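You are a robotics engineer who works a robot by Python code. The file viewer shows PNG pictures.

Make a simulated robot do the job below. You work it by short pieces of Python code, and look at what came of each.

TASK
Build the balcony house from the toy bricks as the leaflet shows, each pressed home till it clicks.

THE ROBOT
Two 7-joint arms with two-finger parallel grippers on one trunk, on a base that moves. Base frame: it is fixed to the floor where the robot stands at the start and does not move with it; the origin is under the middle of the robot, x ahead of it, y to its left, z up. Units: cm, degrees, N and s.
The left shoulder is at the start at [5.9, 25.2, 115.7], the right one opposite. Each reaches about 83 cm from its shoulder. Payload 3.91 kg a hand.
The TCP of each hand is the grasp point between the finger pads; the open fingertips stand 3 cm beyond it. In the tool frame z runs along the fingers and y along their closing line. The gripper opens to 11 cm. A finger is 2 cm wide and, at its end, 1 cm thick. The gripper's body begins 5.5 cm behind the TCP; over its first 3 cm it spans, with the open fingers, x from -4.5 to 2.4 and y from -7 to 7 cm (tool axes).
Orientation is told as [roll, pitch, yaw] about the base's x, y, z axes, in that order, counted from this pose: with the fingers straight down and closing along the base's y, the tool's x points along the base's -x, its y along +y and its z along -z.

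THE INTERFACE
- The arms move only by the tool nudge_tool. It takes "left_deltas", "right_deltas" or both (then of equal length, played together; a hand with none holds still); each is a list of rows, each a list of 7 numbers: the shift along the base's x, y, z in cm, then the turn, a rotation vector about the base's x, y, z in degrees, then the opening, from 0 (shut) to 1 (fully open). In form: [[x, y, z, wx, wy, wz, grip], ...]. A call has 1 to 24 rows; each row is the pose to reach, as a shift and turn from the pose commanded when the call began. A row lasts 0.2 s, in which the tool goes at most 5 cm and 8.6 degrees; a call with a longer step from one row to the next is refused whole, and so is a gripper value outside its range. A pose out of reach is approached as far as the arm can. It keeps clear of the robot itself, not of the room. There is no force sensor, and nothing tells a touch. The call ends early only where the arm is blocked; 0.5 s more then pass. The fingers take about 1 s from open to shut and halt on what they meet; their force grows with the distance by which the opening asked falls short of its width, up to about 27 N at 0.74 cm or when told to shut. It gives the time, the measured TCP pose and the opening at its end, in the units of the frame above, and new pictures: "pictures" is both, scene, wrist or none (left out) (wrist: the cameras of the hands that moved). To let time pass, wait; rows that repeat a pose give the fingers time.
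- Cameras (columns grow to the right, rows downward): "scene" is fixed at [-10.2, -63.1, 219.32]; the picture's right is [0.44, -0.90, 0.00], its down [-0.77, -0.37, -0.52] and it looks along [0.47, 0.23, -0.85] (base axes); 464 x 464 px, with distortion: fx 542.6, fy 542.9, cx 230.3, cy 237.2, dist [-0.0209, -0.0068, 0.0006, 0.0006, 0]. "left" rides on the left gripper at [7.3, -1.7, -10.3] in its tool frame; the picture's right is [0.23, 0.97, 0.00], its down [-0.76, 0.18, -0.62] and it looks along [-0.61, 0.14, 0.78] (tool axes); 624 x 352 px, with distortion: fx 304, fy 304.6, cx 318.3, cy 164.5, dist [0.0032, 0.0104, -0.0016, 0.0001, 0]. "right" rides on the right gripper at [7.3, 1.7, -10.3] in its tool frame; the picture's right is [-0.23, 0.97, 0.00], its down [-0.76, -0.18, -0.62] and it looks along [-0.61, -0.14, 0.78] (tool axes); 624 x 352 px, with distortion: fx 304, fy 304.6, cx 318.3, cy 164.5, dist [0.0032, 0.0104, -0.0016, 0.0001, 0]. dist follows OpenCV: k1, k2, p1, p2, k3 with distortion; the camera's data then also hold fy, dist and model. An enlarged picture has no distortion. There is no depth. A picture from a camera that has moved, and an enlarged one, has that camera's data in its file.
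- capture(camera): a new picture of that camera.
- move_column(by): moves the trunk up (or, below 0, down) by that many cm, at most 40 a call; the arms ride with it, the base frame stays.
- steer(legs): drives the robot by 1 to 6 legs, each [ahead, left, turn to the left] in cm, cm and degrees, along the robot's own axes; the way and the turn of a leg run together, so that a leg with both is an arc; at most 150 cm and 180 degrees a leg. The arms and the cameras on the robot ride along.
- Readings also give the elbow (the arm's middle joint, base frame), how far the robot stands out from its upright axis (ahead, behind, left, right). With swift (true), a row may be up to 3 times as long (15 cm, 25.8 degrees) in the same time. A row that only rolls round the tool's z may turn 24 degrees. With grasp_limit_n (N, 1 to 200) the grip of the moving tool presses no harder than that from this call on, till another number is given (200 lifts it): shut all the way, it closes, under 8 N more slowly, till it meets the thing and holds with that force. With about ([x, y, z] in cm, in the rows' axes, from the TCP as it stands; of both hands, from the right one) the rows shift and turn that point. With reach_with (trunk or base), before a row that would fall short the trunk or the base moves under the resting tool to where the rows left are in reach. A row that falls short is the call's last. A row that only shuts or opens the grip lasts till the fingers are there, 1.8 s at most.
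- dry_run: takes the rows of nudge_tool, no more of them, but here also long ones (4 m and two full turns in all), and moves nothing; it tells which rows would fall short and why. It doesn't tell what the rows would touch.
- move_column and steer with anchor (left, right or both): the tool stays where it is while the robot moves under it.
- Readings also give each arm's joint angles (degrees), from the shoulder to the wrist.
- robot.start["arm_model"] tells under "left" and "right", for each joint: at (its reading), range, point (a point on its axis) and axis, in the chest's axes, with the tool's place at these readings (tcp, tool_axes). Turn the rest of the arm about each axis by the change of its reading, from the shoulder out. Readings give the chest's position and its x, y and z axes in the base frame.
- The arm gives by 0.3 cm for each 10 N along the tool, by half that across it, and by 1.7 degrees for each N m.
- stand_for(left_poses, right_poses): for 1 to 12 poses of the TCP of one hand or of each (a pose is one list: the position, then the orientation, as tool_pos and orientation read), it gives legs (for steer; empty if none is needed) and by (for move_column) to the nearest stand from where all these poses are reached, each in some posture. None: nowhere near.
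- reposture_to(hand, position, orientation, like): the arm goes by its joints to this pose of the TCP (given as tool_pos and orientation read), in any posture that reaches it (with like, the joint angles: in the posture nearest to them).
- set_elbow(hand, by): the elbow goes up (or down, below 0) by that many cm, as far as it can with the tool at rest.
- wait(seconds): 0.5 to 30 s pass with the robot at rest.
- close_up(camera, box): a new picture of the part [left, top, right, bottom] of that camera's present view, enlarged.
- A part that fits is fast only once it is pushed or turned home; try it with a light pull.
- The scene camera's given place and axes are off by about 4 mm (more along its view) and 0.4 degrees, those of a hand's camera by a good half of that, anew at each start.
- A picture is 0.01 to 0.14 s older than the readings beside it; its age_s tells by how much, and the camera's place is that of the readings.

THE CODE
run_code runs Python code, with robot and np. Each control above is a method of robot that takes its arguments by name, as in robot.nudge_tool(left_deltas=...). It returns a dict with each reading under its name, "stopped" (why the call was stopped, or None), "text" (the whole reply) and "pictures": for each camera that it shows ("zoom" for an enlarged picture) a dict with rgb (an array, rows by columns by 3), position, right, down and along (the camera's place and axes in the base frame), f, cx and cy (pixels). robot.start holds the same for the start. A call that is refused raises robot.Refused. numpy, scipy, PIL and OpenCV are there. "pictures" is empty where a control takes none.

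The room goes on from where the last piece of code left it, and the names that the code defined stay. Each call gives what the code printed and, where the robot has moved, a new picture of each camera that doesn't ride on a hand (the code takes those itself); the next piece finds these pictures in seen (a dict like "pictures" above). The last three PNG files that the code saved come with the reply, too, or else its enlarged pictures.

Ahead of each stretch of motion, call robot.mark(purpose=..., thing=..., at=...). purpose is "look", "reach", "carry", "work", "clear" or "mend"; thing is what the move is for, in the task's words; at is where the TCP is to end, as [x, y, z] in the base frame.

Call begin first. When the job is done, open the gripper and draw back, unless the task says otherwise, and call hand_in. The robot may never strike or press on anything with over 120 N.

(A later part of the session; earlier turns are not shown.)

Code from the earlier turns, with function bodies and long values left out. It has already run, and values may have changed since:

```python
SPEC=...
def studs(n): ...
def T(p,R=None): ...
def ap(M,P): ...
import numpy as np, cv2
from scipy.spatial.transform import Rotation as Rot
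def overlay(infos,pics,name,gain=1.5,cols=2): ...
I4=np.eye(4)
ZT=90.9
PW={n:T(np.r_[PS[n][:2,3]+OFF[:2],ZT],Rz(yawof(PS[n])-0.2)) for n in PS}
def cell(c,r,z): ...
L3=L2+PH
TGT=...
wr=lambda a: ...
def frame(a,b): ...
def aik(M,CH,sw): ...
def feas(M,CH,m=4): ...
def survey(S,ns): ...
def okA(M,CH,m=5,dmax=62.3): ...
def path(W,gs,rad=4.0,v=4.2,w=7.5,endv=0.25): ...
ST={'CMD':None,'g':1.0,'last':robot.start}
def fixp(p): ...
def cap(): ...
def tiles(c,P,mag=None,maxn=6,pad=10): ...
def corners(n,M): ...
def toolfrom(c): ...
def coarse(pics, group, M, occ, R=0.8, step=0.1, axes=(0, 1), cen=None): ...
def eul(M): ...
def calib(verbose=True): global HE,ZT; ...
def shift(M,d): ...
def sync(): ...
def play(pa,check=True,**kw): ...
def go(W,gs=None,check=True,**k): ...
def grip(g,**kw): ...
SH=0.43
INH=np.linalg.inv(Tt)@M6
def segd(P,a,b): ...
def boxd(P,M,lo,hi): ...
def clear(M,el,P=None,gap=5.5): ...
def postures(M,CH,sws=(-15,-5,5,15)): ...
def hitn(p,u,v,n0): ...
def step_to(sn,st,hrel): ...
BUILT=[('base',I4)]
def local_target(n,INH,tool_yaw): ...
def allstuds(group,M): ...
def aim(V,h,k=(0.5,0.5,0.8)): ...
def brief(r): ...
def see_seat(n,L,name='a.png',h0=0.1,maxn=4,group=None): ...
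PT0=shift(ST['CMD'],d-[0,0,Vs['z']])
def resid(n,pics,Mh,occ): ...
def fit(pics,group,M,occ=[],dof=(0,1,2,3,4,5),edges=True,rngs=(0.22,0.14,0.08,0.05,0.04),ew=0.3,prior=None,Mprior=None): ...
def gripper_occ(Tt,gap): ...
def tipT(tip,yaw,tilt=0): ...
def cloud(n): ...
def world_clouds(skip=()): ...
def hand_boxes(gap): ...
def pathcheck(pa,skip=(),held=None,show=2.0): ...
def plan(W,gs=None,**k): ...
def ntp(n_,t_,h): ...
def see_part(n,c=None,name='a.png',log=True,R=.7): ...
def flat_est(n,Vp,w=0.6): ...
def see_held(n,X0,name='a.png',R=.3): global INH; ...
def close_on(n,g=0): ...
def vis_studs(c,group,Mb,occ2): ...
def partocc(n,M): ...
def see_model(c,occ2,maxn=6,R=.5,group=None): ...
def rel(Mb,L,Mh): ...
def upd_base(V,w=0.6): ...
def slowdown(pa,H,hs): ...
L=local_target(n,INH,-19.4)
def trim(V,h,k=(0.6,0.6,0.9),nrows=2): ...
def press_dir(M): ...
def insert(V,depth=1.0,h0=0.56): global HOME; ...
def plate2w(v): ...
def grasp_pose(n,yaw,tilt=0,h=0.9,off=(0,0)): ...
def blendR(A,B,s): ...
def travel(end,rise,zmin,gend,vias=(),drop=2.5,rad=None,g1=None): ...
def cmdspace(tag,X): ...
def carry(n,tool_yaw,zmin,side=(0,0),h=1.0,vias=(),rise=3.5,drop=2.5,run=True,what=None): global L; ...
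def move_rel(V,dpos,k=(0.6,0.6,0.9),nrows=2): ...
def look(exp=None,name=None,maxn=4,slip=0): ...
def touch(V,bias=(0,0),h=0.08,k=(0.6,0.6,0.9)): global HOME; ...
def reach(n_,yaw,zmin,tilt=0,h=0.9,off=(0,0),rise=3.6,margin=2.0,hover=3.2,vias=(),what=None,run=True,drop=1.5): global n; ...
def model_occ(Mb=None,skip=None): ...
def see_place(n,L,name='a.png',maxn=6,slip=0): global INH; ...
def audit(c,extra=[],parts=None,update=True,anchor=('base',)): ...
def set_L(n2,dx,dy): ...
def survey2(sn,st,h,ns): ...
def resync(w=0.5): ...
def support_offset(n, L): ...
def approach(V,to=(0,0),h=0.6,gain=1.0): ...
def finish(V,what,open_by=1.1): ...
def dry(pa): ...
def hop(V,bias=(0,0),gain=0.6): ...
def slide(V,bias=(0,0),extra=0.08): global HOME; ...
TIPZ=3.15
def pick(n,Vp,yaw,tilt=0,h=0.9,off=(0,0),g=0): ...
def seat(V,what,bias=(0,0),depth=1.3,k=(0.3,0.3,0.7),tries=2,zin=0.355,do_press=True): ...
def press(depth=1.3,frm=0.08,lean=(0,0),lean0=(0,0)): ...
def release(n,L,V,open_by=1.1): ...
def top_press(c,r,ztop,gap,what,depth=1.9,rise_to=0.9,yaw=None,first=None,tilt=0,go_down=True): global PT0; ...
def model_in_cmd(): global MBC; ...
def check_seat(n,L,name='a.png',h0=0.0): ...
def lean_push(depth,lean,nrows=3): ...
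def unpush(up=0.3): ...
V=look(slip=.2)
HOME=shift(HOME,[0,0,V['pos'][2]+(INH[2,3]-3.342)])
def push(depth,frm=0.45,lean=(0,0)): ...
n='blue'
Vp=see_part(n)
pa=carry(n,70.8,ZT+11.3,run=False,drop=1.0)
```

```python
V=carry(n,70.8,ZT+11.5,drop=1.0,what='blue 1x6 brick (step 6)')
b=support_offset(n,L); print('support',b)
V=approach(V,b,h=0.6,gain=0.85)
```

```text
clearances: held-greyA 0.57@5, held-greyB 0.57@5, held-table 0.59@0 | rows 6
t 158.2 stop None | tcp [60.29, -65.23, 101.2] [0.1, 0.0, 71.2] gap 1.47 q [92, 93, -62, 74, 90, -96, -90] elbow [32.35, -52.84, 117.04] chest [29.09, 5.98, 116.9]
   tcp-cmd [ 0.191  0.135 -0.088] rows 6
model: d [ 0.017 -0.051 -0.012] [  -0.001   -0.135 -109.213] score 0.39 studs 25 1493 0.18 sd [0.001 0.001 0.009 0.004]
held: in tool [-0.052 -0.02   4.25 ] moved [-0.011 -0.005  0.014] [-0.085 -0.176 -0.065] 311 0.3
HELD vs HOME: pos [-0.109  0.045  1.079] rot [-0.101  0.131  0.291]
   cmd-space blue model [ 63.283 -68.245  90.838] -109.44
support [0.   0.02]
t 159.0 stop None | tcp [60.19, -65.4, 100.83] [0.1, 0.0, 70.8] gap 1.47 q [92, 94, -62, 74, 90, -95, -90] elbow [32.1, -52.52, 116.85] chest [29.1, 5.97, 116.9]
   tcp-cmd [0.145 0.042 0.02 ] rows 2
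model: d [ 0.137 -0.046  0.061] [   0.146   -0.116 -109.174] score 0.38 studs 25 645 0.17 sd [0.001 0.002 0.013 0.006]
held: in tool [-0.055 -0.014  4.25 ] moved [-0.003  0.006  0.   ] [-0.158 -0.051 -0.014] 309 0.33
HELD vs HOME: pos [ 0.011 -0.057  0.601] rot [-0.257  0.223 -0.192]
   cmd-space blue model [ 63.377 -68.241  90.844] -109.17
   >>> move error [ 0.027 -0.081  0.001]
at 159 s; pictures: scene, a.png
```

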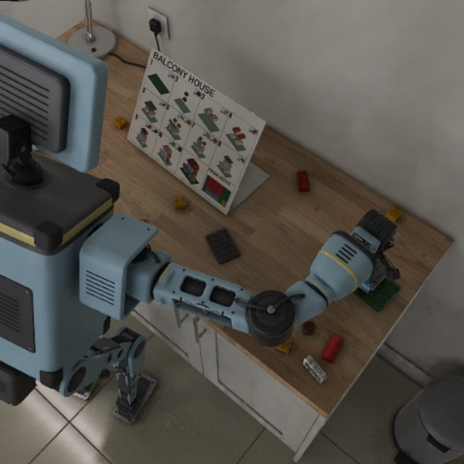

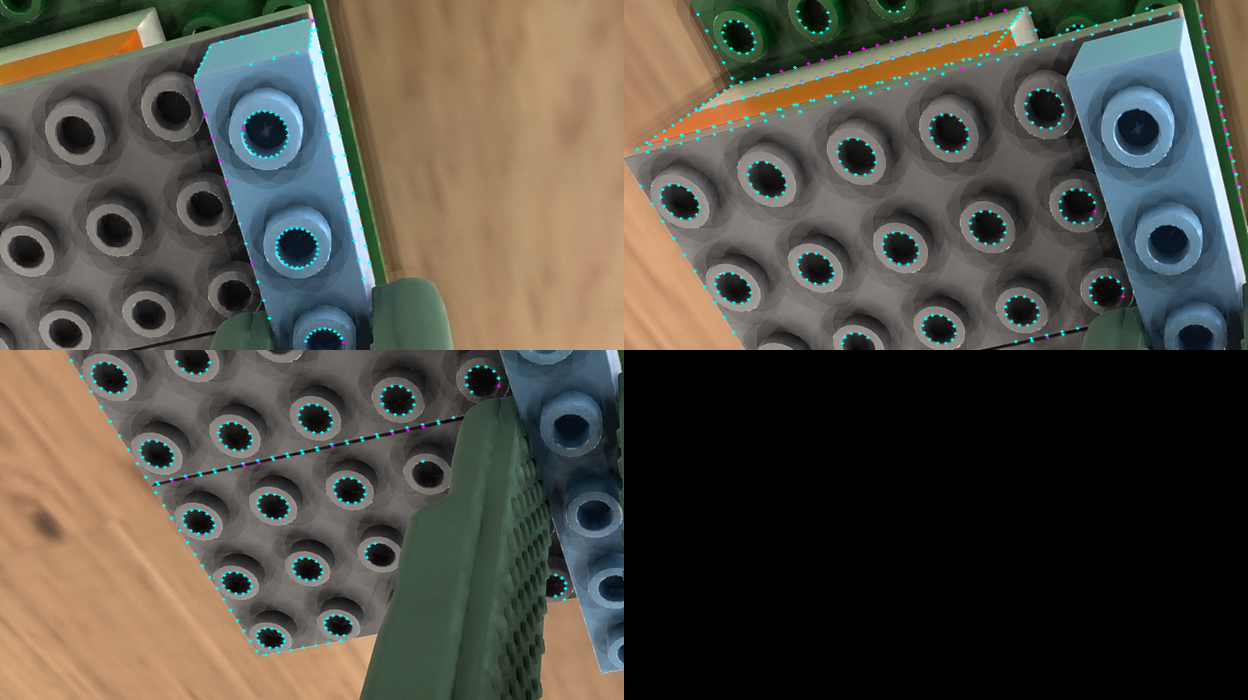

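```python
V=seat(V,'blue 1x6 brick (step 6)',bias=(0.0,0.012),k=(.3,.3,.4),do_press=False,tries=1,zin=.37)
```

```text
t 159.9 stop None | tcp [60.12, -65.42, 100.54] [-0.1, -0.1, 70.8] gap 1.47 q [92, 94, -63, 74, 90, -95, -90] elbow [32.1, -52.52, 116.85] chest [29.08, 6.0, 116.91]
   tcp-cmd [0.008 0.03  0.251] rows 3
model: d [-0.047 -0.12  -0.04 ] [   0.126   -0.137 -109.183] score 0.4 studs 24 1238 0.17 sd [0.001 0.001 0.009 0.005]
held: in tool [-0.057 -0.008  4.252] moved [-0.003  0.006  0.002] [-0.167 -0.034 -0.018] 310 0.32
HELD vs HOME: pos [ 0.091 -0.043  0.409] rot [-0.256  0.388 -0.16 ]
   cmd-space blue model [ 63.443 -68.182  90.512] -109.11
   >>> move error [ 0.091 -0.055  0.329]
not entered: slide
t 160.9 stop None | tcp [60.16, -65.37, 100.53] [-0.2, -0.1, 70.8] gap 1.47 q [91, 94, -63, 74, 90, -95, -90] elbow [32.1, -52.52, 116.85] chest [29.06, 6.02, 116.91]
   tcp-cmd [-0.017  0.026  0.241] rows 4
model: d [ 0.001 -0.009 -0.021] [   0.155   -0.142 -109.346] score 0.39 studs 25 1245 0.17 sd [0.001 0.001 0.009 0.005]
held: in tool [-0.059  0.005  4.253] moved [-0.001  0.013  0.001] [-0.325 -0.025 -0.017] 311 0.32
HELD vs HOME: pos [ 0.088 -0.046  0.406] rot [-0.567  0.433 -0.009]
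   cmd-space blue model [ 63.491 -68.135  90.514] -109.24
NOT ENTERED
at 161 s; pictures: scene, a.png
```

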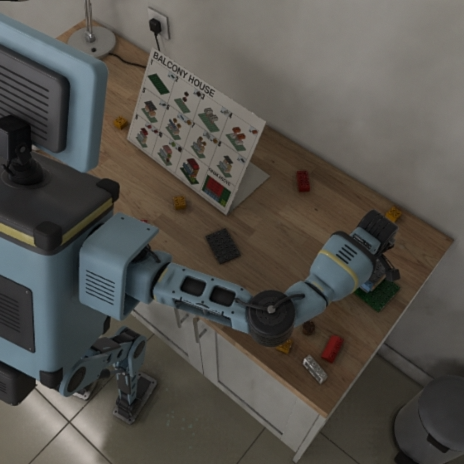

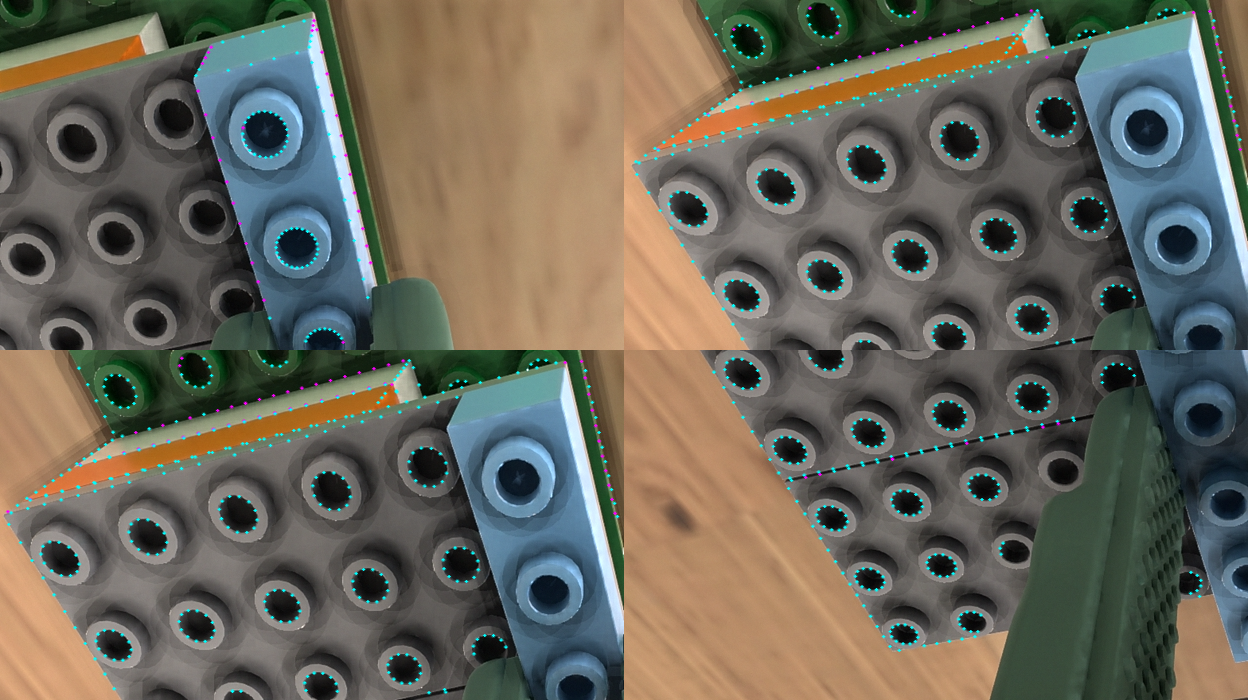

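```python
def square_in_pads(X):
    # the gripped faces lie flat on the pads: drop any roll about the tool's x, turning about the stud tops
    R=X[:3,:3]; k=int(np.argmax(abs(R[1,:2]))); a=np.arcsin(R[2,k]*np.sign(R[1,k])); Rc=Rot.from_rotvec([-a,0,0]).as_matrix()
    c0=ap(X,[0,0,SPEC[n][2]+SH])[0]; return T(c0-Rc@c0,Rc)@X
def see_place(n,L,name='a.png',maxn=6,slip=0):
    global INH
    c=cap(); Tt=toolfrom(c); occ=gripper_occ(Tt,ST['last']['right_finger_gap']); occh=occ+model_occ()
    oneD=len({round(s[1],2) for s in studs(n)})==1; across=abs(INH[1,1])>.7
    if oneD and across: INH=square_in_pads(INH)
    Mh=Tt@INH; ph=tiles(c,corners(n,Mh),pad=10,maxn=4)
    if slip: Mh,s=coarse(ph,[(n,I4)],Mh,occh,R=slip,step=.075,axes=(0,2),cen=Tt[:3,:3].T)
    Mh2,ih=fit(ph,[(n,I4)],Mh,occh,rngs=(.15,.1,.06,.04),prior=[.3,.3,.3,1,1,1],ew=(.02 if across else .4) if oneD else .1)
    if oneD and across: Mh2=Tt@square_in_pads(np.linalg.inv(Tt)@Mh2)
    Mb2,ib,pb=see_model(c,occ+partocc(n,Mh2),maxn); X=np.linalg.inv(Tt)@Mh2; pos,rot=rel(Mb2,L,Mh2)
    print('held: in tool',X[:3,3],'moved',X[:3,3]-INH[:3,3],np.degrees(Rot.from_matrix(X[:3,:3]@INH[:3,:3].T).as_rotvec()),ih['n'],ih['rms'])
    print('HELD vs HOME: pos',pos,'rot',rot)
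    if name: overlay([ih,ib],(ph[:1]+pb)[:4],name)
    assert ih['rms']<0.5,'held part lost'
    INH=X
    return dict(c=c,Tt=Tt,Mh=Mh2,Mb=Mb2,ih=ih,ib=ib,L=L,pos=pos,rot=rot)
def slide(V,bias=(0,0),extra=0.08):
    global HOME
    e=np.array(bias)-V['pos'][:2]; m=np.linalg.norm(e); d=plate2w([*(e*(1+extra/m)),0]); d[2]=0
    H0=HOME; HOME=shift(H0,d*(m*.8)/(m+extra)); g=ST['g']
    play([(shift(H0,[0,0,0.50]),g),(shift(H0,.55*d+[0,0,0.47]),g),(shift(H0,d+[0,0,0.36]),g),(shift(HOME,[0,0,0.08]),g)],check=False)
    return look()
V=look()
V=slide(V,(0,0.015))
```

```text
model: d [ 0.001  0.006 -0.02 ] [   0.11    -0.084 -109.321] score 0.39 studs 24 797 0.16 sd [0.001 0.001 0.01  0.005]
held: in tool [-0.065 -0.017  4.259] moved [-0.006 -0.001  0.006] [ 0.    -0.073  0.024] 310 0.16
HELD vs HOME: pos [ 0.083 -0.025  0.401] rot [ 0.01   0.448 -0.057]
   cmd-space blue model [ 63.492 -68.126  90.509] -109.22
t 162.0 stop None | tcp [60.25, -65.21, 100.51] [0.0, 0.0, 70.7] gap 1.47 q [91, 93, -62, 74, 90, -95, -90] elbow [32.55, -52.65, 116.85] chest [29.15, 6.03, 116.91]
   tcp-cmd [0.02  0.134 0.221] rows 4
model: d [ 0.044  0.183 -0.071] [   0.057   -0.109 -109.332] score 0.39 studs 23 795 0.15 sd [0.001 0.001 0.009 0.004]
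held: in tool [-0.057 -0.014  4.254] moved [ 0.008  0.003 -0.005] [-0.     0.109 -0.03 ] 309 0.13
HELD vs HOME: pos [-0.022  0.013  0.321] rot [-0.088  0.252 -0.024]
   cmd-space blue model [ 63.48  -68.162  90.598] -109.22
at 162 s; pictures: scene, a.png
```

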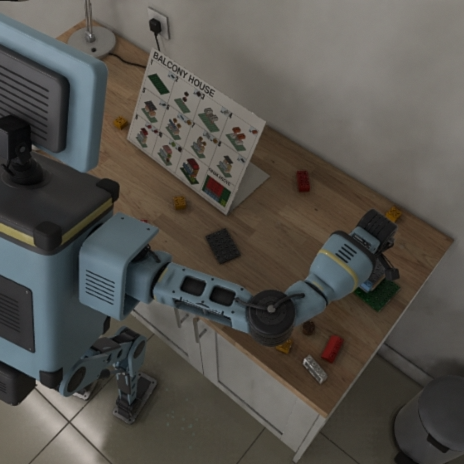

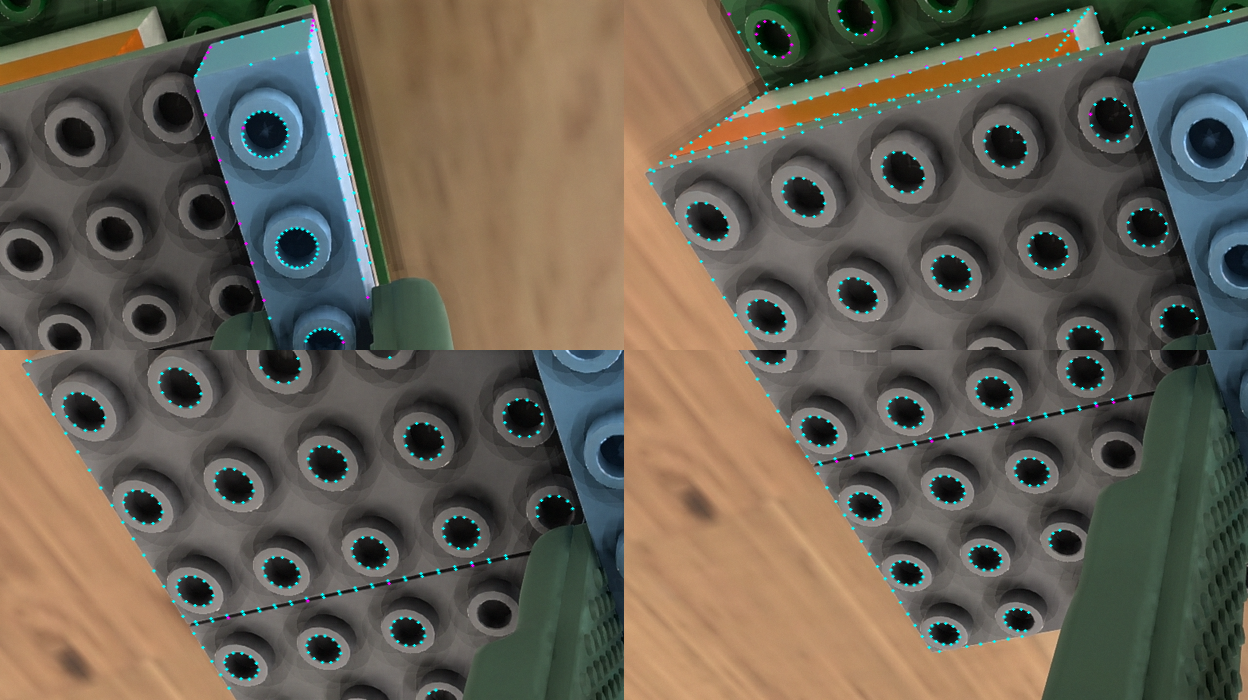

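```python
press(0.95); V=look(slip=.2)
```

```text
t 162.9 stop None | tcp [60.32, -65.23, 100.2] [-0.4, -0.1, 70.6] gap 1.47 q [91, 94, -63, 74, 91, -93, -90] elbow [32.07, -52.48, 117.25] chest [29.15, 6.15, 116.92]
   tcp-cmd [0.091 0.115 0.941] rows 3
model: d [ 0.016  0.116 -0.011] [   0.247   -0.09  -109.405] score 0.39 studs 23 789 0.17 sd [0.001 0.001 0.01  0.005]
held: in tool [-0.065 -0.019  4.26 ] moved [-0.008 -0.004  0.005] [ 0.    -0.082 -0.01 ] 282 0.2
HELD vs HOME: pos [-0.029  0.017 -0.014] rot [ 0.177  0.411 -0.016]
   cmd-space blue model [ 63.454 -68.161  89.881] -109.22
at 163 s; pictures: scene, a.png
```

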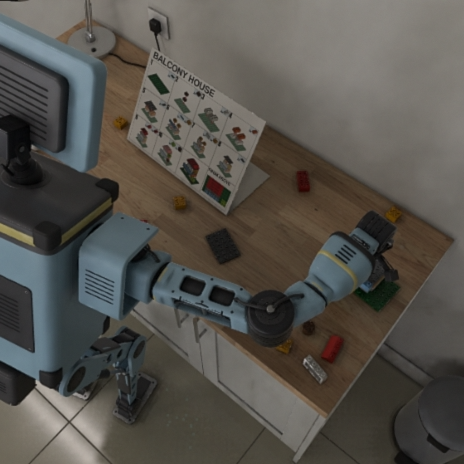

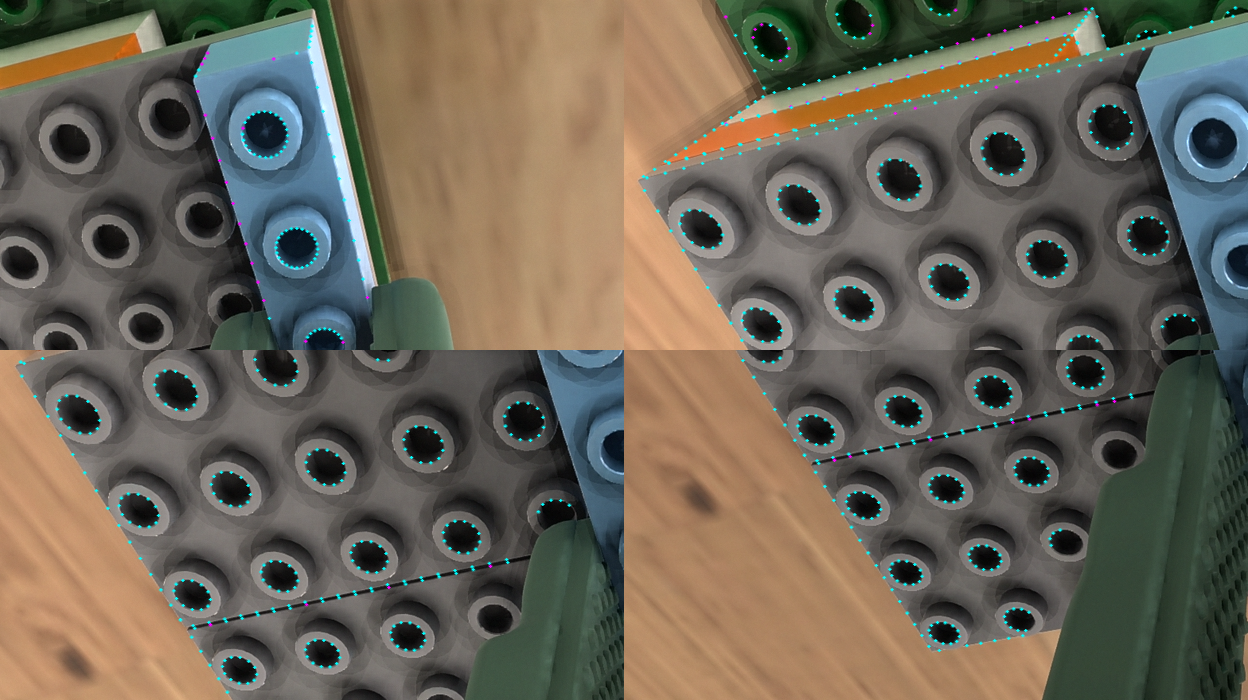

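```python
press(1.25,frm=-0.95,lean=(0,-0.7)); V=look(slip=.2)
finish(V,'blue 1x6 brick (step 6)',open_by=1.0)
Mb_=audit(cap(),parts=('greyA','greyB','blue'),anchor=('base','greyA','greyB'))
```

```text
t 163.5 stop None | tcp [60.34, -65.21, 100.19] [-0.5, 0.4, 70.6] gap 1.47 q [90, 94, -63, 75, 90, -93, -89] elbow [32.07, -52.48, 117.25] chest [29.13, 6.19, 116.91]
   tcp-cmd [0.095 0.087 1.231] rows 2
model: d [0.118 0.006 0.005] [   0.156   -0.073 -109.404] score 0.38 studs 25 1206 0.17 sd [0.001 0.001 0.008 0.005]
held: in tool [-0.063 -0.019  4.24 ] moved [ 0.002 -0.001 -0.02 ] [ 0.    -0.297 -0.106] 284 0.2
HELD vs HOME: pos [-0.017  0.024 -0.002] rot [0.325 0.294 0.   ]
   cmd-space blue model [ 63.435 -68.163  89.587] -109.13
t 164.8 stop None | tcp [60.22, -65.29, 100.41] [0.3, 0.1, 70.8] gap 2.57 q [91, 93, -62, 74, 90, -94, -90] elbow [32.4, -52.51, 117.22] chest [29.09, 6.08, 116.83]
   tcp-cmd [-0.01   0.052  0.264] rows 5
model: d [-0.057 -0.245 -0.027] [   0.065   -0.034 -109.32 ] score 0.39 studs 23 689 0.17 sd [0.001 0.002 0.013 0.007]
SEAT blue pos [-0.004  0.017  0.006] rot [ 0.058  0.092 -0.015] 362 0.15 | tips vs stud tops -1.13
anchor [   0.017    0.016 -109.307] 24 0.17 [0.001 0.    0.001 0.009 0.008 0.004]
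  blue     studs 6 top [0.004 0.01  0.015] rot [-0.064 -0.022 -0.042] 0.13 sd z 0.003
at 165 s; pictures: scene, a.png
```

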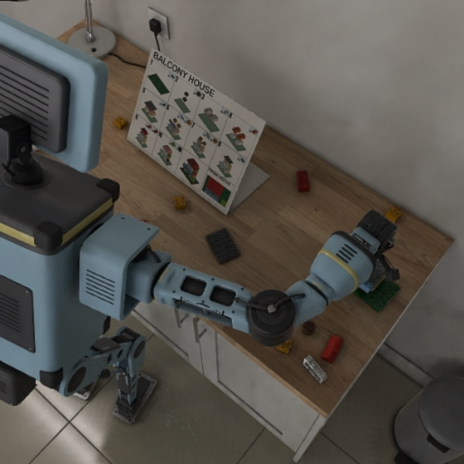

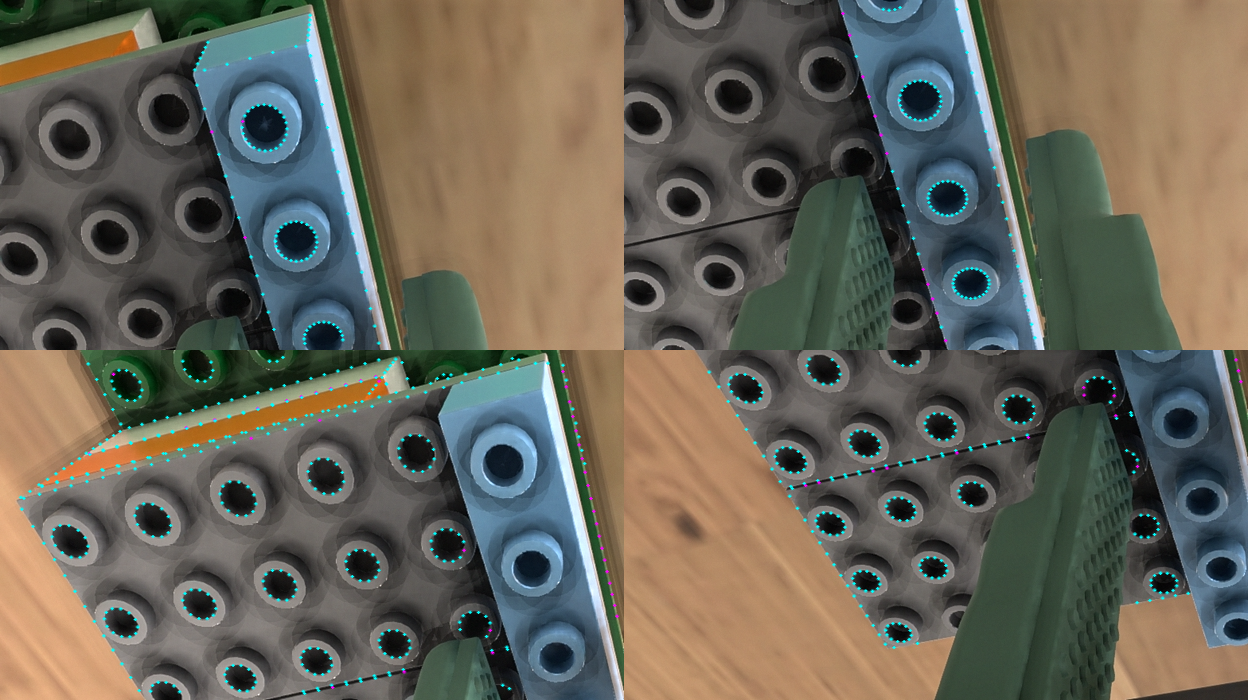

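```python
TGT['yellowB'],TGT['yellowD']=(2,1,L3,0),(6,1,L3,0)
pa=reach('yellowB',90,ZT+12.5,h=.9,rise=3.2,margin=2.0,run=False); Gp=grasp_pose('yellowB',90)[0]
Th=tipT(ap(PW['base'],cell(2,1,L3+.9))[0],70.7)
ok=dry(pa+[(Gp,.4),(shift(Gp,[0,0,8]),.4),(shift(Th,[0,0,4]),.4),(shift(Th,[0,0,-1.3]),.4)])
```

```text
clearances: tip-blue 0.39@0, tip-table 0.90@11, tip-yellowB 1.00@11, tip-greyB 1.27@0, tip-greyA 1.27@0, finger-yellowB 1.44@11 | rows 12
   dry: every row is in reach
at 165 s; pictures: scene
```

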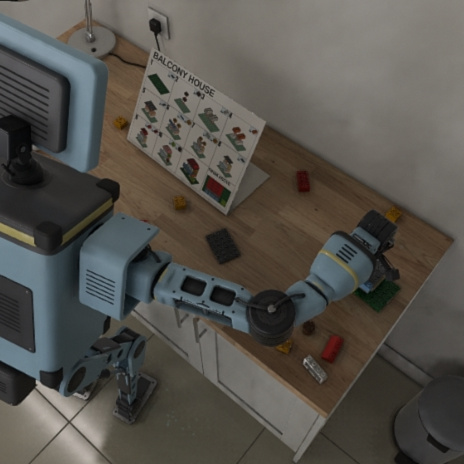

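```python
Vp=reach('yellowB',90,ZT+13,h=.9,rise=3.8,margin=2.0,what='yellow 2x2 brick (step 6)')
pick(n,Vp,90,h=.85)
V=carry(n,70.7,ZT+13,drop=2.0,what='yellow 2x2 brick (step 6)')
b=support_offset(n,L); print('support',b)
V=approach(V,b,h=0.58,gain=0.85)
```

```text
clearances: tip-blue 0.39@0, tip-table 0.90@11, tip-yellowB 1.00@11, tip-greyB 1.29@0, tip-greyA 1.29@0, finger-yellowB 1.44@11 | rows 12
t 167.4 stop None | tcp [37.64, -55.52, 98.11] [0.0, -0.2, 90.0] gap 5.15 q [105, 137, -86, 120, 95, -84, -106] elbow [9.15, -43.99, 119.86] chest [29.17, 6.06, 116.82]
   tcp-cmd [-0.027  0.046 -0.003] rows 10
yellowB score 0.36 d [ 0.122 -0.108  0.093] rp [ 0.178 -0.044] dyaw 0.01 167 0.25 | in tool [ 0.019 -0.133  7.34 ]
clearances: tip-table 0.79@4, tip-yellowB 0.98@2 | rows 5
t 168.7 stop None | tcp [37.86, -55.88, 94.92] [0.0, -0.3, 90.1] gap 5.15 q [105, 136, -92, 120, 92, -79, -106] elbow [9.68, -44.5, 119.43] chest [29.16, 6.06, 116.82]
   tcp-cmd [ 0.12  -0.245  0.12 ] rows 5
yellowB score 0.38 d [ 0.008 -0.046  0.104] rp [0.132 0.127] dyaw 0.09 343 0.31 | in tool [-0.201 -0.053  4.024]
   expected in tool [-0.  0.  4.]
t 169.5 stop None | tcp [37.61, -55.7, 94.86] [0.0, -0.2, 90.1] gap 3.05 q [105, 136, -92, 120, 92, -79, -106] elbow [9.56, -44.39, 119.31] chest [29.16, 6.07, 116.82]
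   tcp-cmd [-0.13  -0.065  0.06 ] rows 1
held yellowB score 0.36 in tool [-0.204  0.009  4.05 ] rp world [0.412 0.428] vs before [-0.003  0.009  0.026] [-0.408 -0.242 -0.212] 135 0.26
clearances: held-greyB 0.57@11, held-table 0.62@0, held-orangeB 1.21@11, held-brownA 1.26@11, tip-greyB 1.45@11, held-blue 1.45@8 | rows 12
t 172.3 stop None | tcp [68.17, -64.93, 101.09] [-0.5, 0.1, 70.2] gap 3.05 q [95, 77, -54, 58, 77, -101, -92] elbow [40.9, -50.95, 114.54] chest [29.12, 6.01, 117.02]
   tcp-cmd [0.116 0.013 0.028] rows 12
model: d [-0.139  0.016 -0.001] [   0.281    0.231 -109.494] score 0.39 studs 17 803 0.2 sd [0.    0.001 0.015 0.007]
held: in tool [-0.215  0.001  4.066] moved [-0.011 -0.008  0.016] [ 0.002 -0.254  0.039] 138 0.22
HELD vs HOME: pos [-0.005  0.192  1.04 ] rot [-0.199  0.187  0.006]
   cmd-space yellowB model [ 63.377 -68.183  90.818] -109.38
support [0.   0.02]
t 173.0 stop None | tcp [67.94, -64.85, 100.58] [-0.5, 0.0, 70.4] gap 3.05 q [94, 78, -54, 59, 78, -100, -92] elbow [40.67, -51.01, 114.34] chest [29.13, 6.01, 117.02]
   tcp-cmd [ 0.024  0.038 -0.021] rows 2
model: d [-0.07   0.003  0.072] [   0.171    0.23  -109.432] score 0.39 studs 16 757 0.22 sd [0.    0.001 0.017 0.008]
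held: in tool [-0.222 -0.003  4.075] moved [-0.007 -0.004  0.01 ] [ 0.033 -0.016 -0.009] 139 0.21
HELD vs HOME: pos [-0.022  0.038  0.562] rot [-0.06   0.254  0.083]
   cmd-space yellowB model [ 63.379 -68.206  90.838] -109.45
   >>> move error [-0.021 -0.008 -0.018]
at 173 s; pictures: scene, a.png
```

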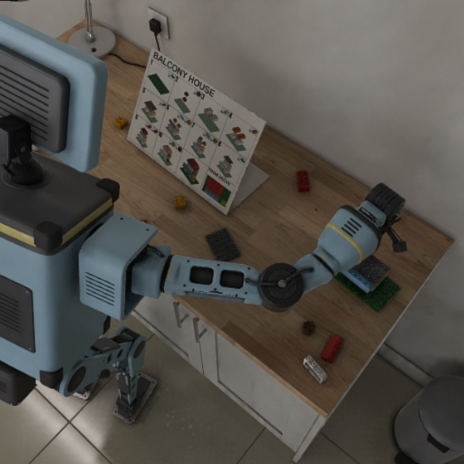

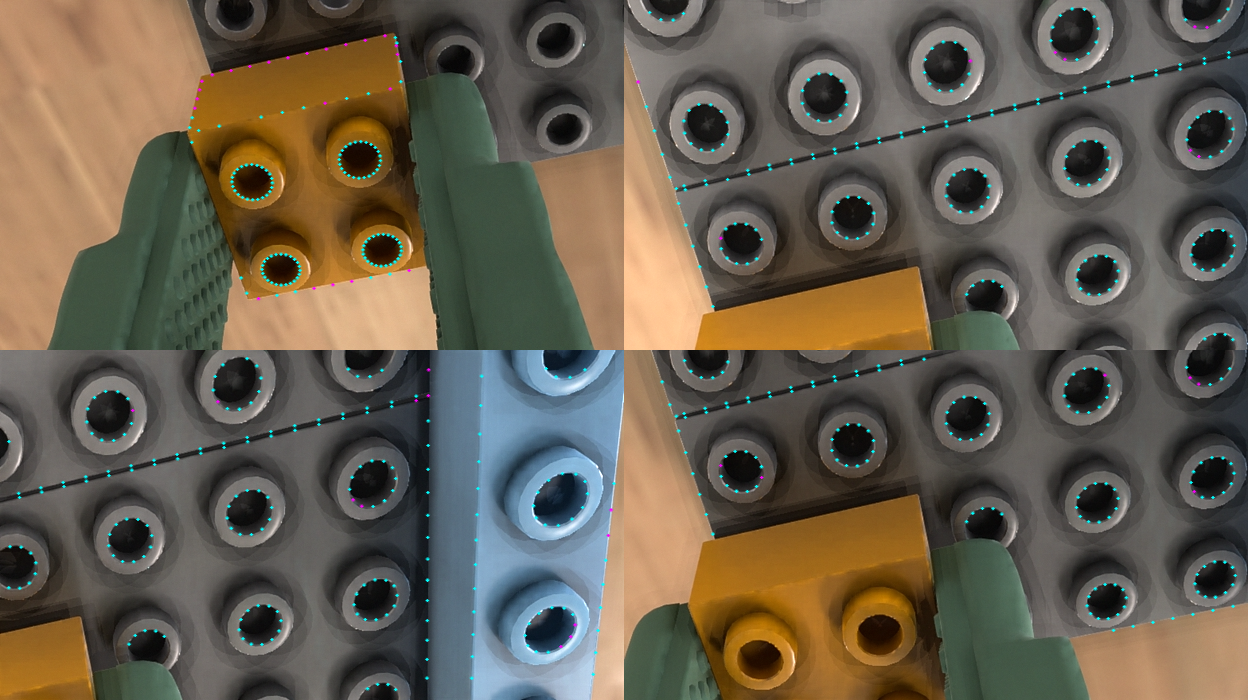

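```python
V=seat(V,'yellow 2x2 brick (step 6)',bias=b)
print(V['pos'])
```

```text
t 174.1 stop None | tcp [67.94, -64.9, 100.34] [-0.7, 0.5, 70.3] gap 3.05 q [93, 78, -54, 59, 78, -100, -91] elbow [40.44, -51.21, 114.49] chest [29.1, 6.06, 117.03]
   tcp-cmd [ 0.045 -0.004  0.221] rows 3
model: d [-0.082  0.055  0.   ] [   0.132    0.171 -109.294] score 0.39 studs 16 731 0.22 sd [0.    0.001 0.017 0.008]
held: in tool [-0.216 -0.001  4.069] moved [ 0.006  0.002 -0.007] [-0.029  0.018 -0.004] 127 0.24
HELD vs HOME: pos [0.058 0.073 0.393] rot [ 0.16  -0.17   0.015]
   cmd-space yellowB model [ 63.337 -68.1    90.518] -109.44
   >>> move error [0.058 0.053 0.313]
not entered: slide
t 175.0 stop None | tcp [67.88, -64.77, 100.29] [-0.7, 0.7, 70.4] gap 3.05 q [93, 78, -54, 60, 78, -100, -91] elbow [40.31, -51.07, 114.67] chest [29.12, 6.02, 117.02]
   tcp-cmd [0.009 0.068 0.171] rows 4
model: d [-0.012  0.055 -0.036] [   0.179    0.143 -109.416] score 0.4 studs 16 726 0.24 sd [0.    0.001 0.019 0.01 ]
held: in tool [-0.223 -0.002  4.078] moved [-0.007 -0.001  0.009] [ 0.008 -0.024  0.004] 125 0.21
HELD vs HOME: pos [-0.063  0.006  0.265] rot [ 0.037 -0.432  0.087]
   cmd-space yellowB model [ 63.354 -68.146  90.604] -109.51
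t 176.1 stop None | tcp [67.8, -64.73, 99.91] [-0.9, 0.3, 70.4] gap 3.05 q [92, 78, -54, 60, 79, -99, -91] elbow [40.24, -51.04, 114.6] chest [28.94, 6.27, 116.86]
   tcp-cmd [-0.075  0.116  1.171] rows 4
model: d [-0.084  0.038 -0.062] [   0.117    0.208 -109.442] score 0.39 studs 16 657 0.22 sd [0.    0.001 0.017 0.009]
held: in tool [-0.232  0.002  4.047] moved [-0.009  0.004 -0.031] [-0.422 -0.452 -0.025] 124 0.22
HELD vs HOME: pos [-0.061  0.017 -0.054] rot [0.008 0.373 0.004]
   cmd-space yellowB model [ 63.31  -68.167  89.625] -109.41
[-0.061  0.017 -0.054]
at 176 s; pictures: scene, a.png
```

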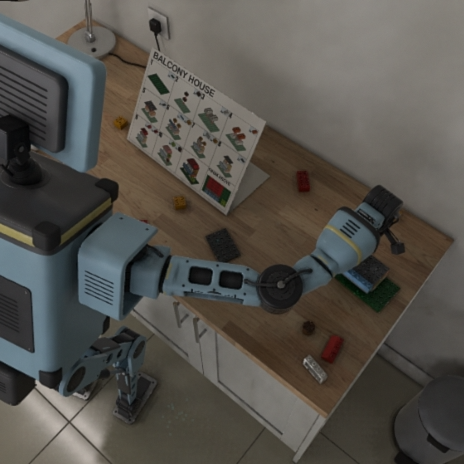

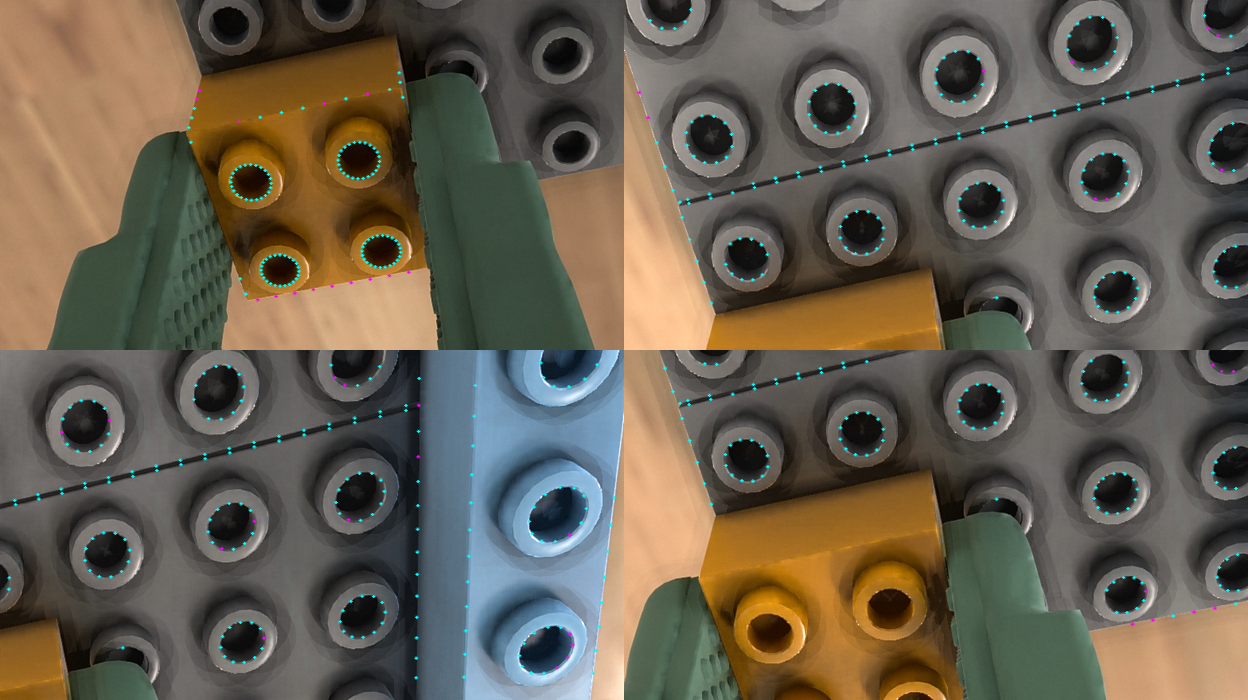

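```python
finish(V,'yellow 2x2 brick (step 6)')
print(BUILT)
import inspect
print(TGT)
print({k:(np.round(v[:3,3],2),) if isinstance(v,np.ndarray) else v for k,v in PW.items()})
```

```text
t 177.6 stop None | tcp [67.78, -64.84, 100.07] [-0.8, 0.4, 70.5] gap 4.27 q [92, 78, -54, 60, 79, -99, -91] elbow [40.05, -51.24, 114.16] chest [29.09, 5.96, 117.07]
   tcp-cmd [-0.091 -0.002  0.096] rows 5
model: d [ 0.013 -0.129 -0.036] [   0.08     0.169 -109.222] score 0.39 studs 18 624 0.23 sd [0.    0.001 0.02  0.01 ]
SEAT yellowB pos [-0.035  0.016 -0.034] rot [-0.205 -0.001 -0.078] 148 0.15 | tips vs stud tops -1.40
[('base', array([[1., 0., 0., 0.],
       [0., 1., 0., 0.],
       [0., 0., 1., 0.],
       [0., 0., 0., 1.]])), ('brownB', array([[ 0.  , -1.  ,  0.  , -1.6 ],
       [ 1.  ,  0.  ,  0.  ,  3.2 ],
       [ 0.  ,  0.  ,  1.  ,  0.64],
       [ 0.  ,  0.  ,  0.  ,  1.  ]])), ('brownA', array([[ 0.   , -1.   ,  0.   , -1.591],
       [ 1.   ,  0.   ,  0.   ,  3.225],
       [ 0.   ,  0.   ,  1.   ,  2.56 ],
       [ 0.   ,  0.   ,  0.   ,  1.   ]])), ('whiteA', array([[ 0.   , -1.   ,  0.   , -4.775],
       [ 1.   ,  0.   ,  0.   ,  1.586],
       [ 0.   ,  0.   ,  1.   ,  0.64 ],
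       [ 0.   ,  0.   ,  0.   ,  1.   ]])), ('whiteB', array([[ 0.   , -1.   ,  0.   ,  1.626],
       [ 1.   ,  0.   ,  0.   ,  1.611],
       [ 0.   ,  0.   ,  1.   ,  0.64 ],
       [ 0.   ,  0.   ,  0.   ,  1.   ]])), ('orangeA', array([[ 0.   , -1.   ,  0.   ,  1.611],
       [ 1.   ,  0.   ,  0.   ,  1.611],
       [ 0.   ,  0.   ,  1.   ,  2.56 ],
       [ 0.   ,  0.   ,  0.   ,  1.   ]])), ('orangeB', array([[ 0.   , -1.   ,  0.   , -4.785],
       [ 1.   ,  0.   ,  0.   ,  1.572],
       [ 0.   ,  0.   ,  1.   ,  2.56 ],
       [ 0.   ,  0.   ,  0.   ,  1.   ]])), ('greyA', array([[ 0.  ,  1.  ,  0.  ,  0.8 ],
       [-1.  ,  0.  , -0.  ,  0.02],
       [-0.  ,  0.  ,  1.  ,  4.48],
       [ 0.  ,  0.  ,  0.  ,  1.  ]])), ('greyB', array([[ 0.  , -1.  ,  0.  , -4.  ],
       [ 1.  ,  0.  ,  0.  ,  0.02],
       [ 0.  ,  0.  ,  1.  ,  4.48],
       [ 0.  ,  0.  ,  0.  ,  1.  ]])), ('blue', array([[ 1.   ,  0.   ,  0.   , -1.604],
       [ 0.   ,  1.   ,  0.   , -3.983],
       [ 0.   ,  0.   ,  1.   ,  5.12 ],
       [ 0.   ,  0.   ,  0.   ,  1.   ]])), ('yellowB', array([[ 0.   , -1.   ,  0.   , -4.835],
       [ 1.   ,  0.   ,  0.   ,  3.216],
       [ 0.   ,  0.   ,  1.   ,  5.12 ],
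       [ 0.   ,  0.   ,  0.   ,  1.   ]]))]
{'brownB': (4, 1, 0.64, 0), 'brownA': (4, 1, 2.56, 0), 'whiteA': (2, 2, 0.64, 90), 'whiteB': (6, 2, 0.64, 90), 'orangeA': (6, 2, 2.56, 90), 'orangeB': (2, 2, 2.56, 90), 'greyA': (5.5, 3, 4.4799999999999995, 90), 'greyB': (2.5, 3, 4.4799999999999995, 90), 'blue': (4, 5.5, 5.119999999999999, 0), 'yellowD': (6, 1, 5.119999999999999, 0), 'yellowB': (2, 1, 5.119999999999999, 0), 'yellowC': (2, 1, 7.039999999999999, 0), 'yellowA': (6, 1, 7.039999999999999, 0), 'window': (4, 3.5, 5.119999999999999, 0), 'dark': (4, 2, 8.959999999999999, 0), 'slopeA': (2, 2, 9.6, -90), 'red': (4, 2, 9.6, 90), 'slopeB': (6, 2, 9.6, 90), 'round': (9, 5, 0.64, 0), 'lime': (9, 5, 2.56, 0)}
{'base': (array([ 63.28, -68.22,  90.86]),), 'brownA': (array([ 93.63, -35.31,  90.84]),), 'red': (array([ 86.46, -41.39,  90.86]),), 'whiteA': (array([ 78.67, -55.5 ,  90.84]),), 'whiteB': (array([ 78.1 , -67.88,  90.84]),), 'yellowA': (array([ 86.55, -68.88,  90.86]),), 'dark': (array([ 56.74, -29.5 ,  90.86]),), 'greyA': (array([ 65.53, -43.15,  90.86]),), 'orangeA': (array([ 54.11, -41.24,  90.84]),), 'orangeB': (array([ 43.34, -43.39,  90.84]),), 'blue': (array([ 56.77, -58.7 ,  90.86]),), 'round': (array([ 44.12, -59.43,  90.86]),), 'yellowB': (array([ 37.74, -55.64,  90.86]),), 'slopeA': (array([ 41.75, -66.63,  90.86]),), 'window': (array([ 34.66, -64.64,  90.86]),), 'yellowC': (array([83.05, 19.04, 90.86]),), 'brownB': (array([62.93,  2.49, 90.73]),), 'yellowD': (array([ 63.95, -12.32,  90.86]),), 'lime': (array([55.86, 26.04, 90.86]),), 'greyB': (array([57.35, 11.82, 90.86]),), 'slopeB': (array([51.74, -5.01, 90.86]),)}
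at 178 s; pictures: scene, a.png
```

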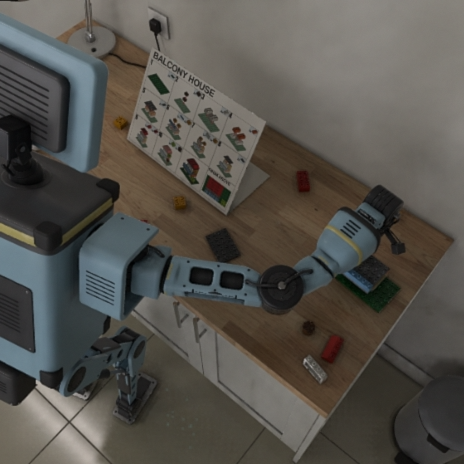

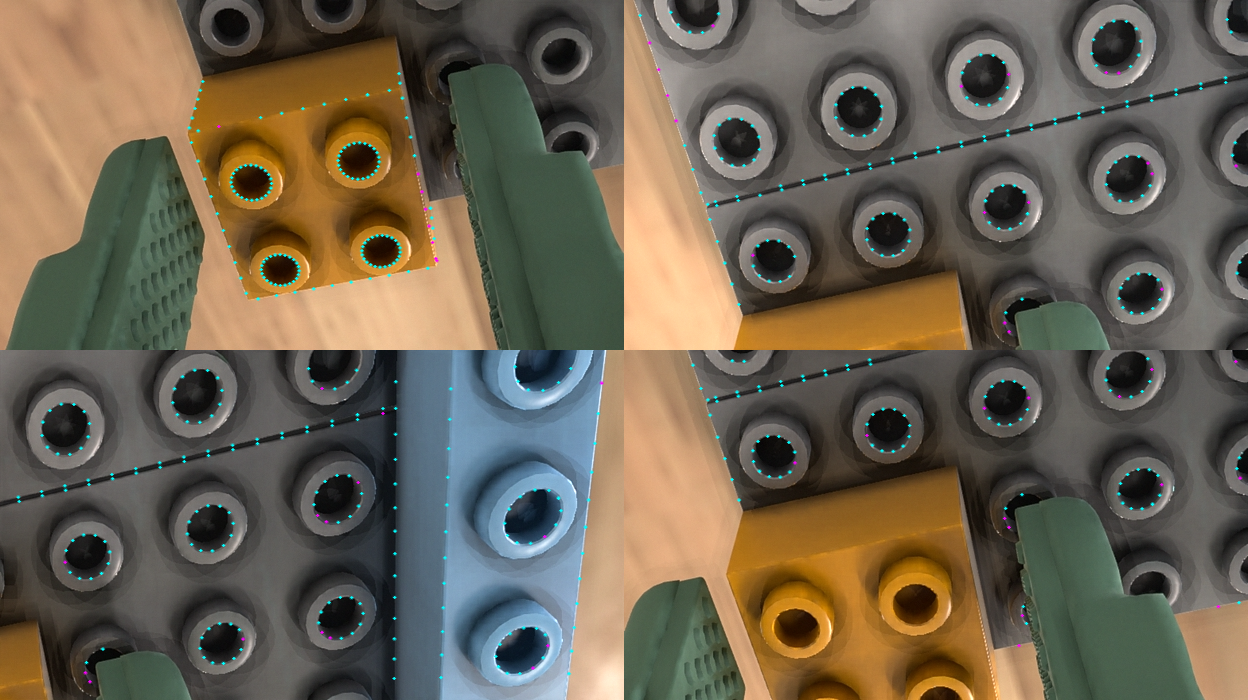

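```python
r=robot.close_up(camera='scene',box=[120,45,275,220])
from PIL import Image
Image.fromarray(r['pictures']['zoom']['rgb']).save('leaf.png')
import os; print(sorted(os.listdir('.')))
```

```text
['.link', '.mark', '.new', '.shown', 'a.png', 'b.png', 'c.png', 'd.png', 'l.png', 'leaf.png', 'now.json', 'pics', 'printed.txt', 'r.png', 'rect.png', 'rect1.png', 'rect2.png', 'tl.png', 'tr.png']
at 178 s; pictures: leaf.png
```

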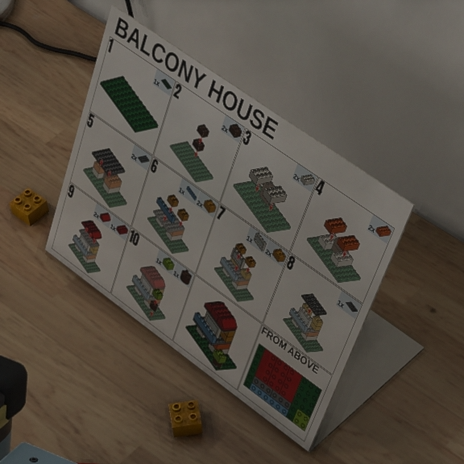

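View rect.png

```text
The path rect.png is not an absolute path, it should start with `/`. Maybe you meant /rect.png?
```

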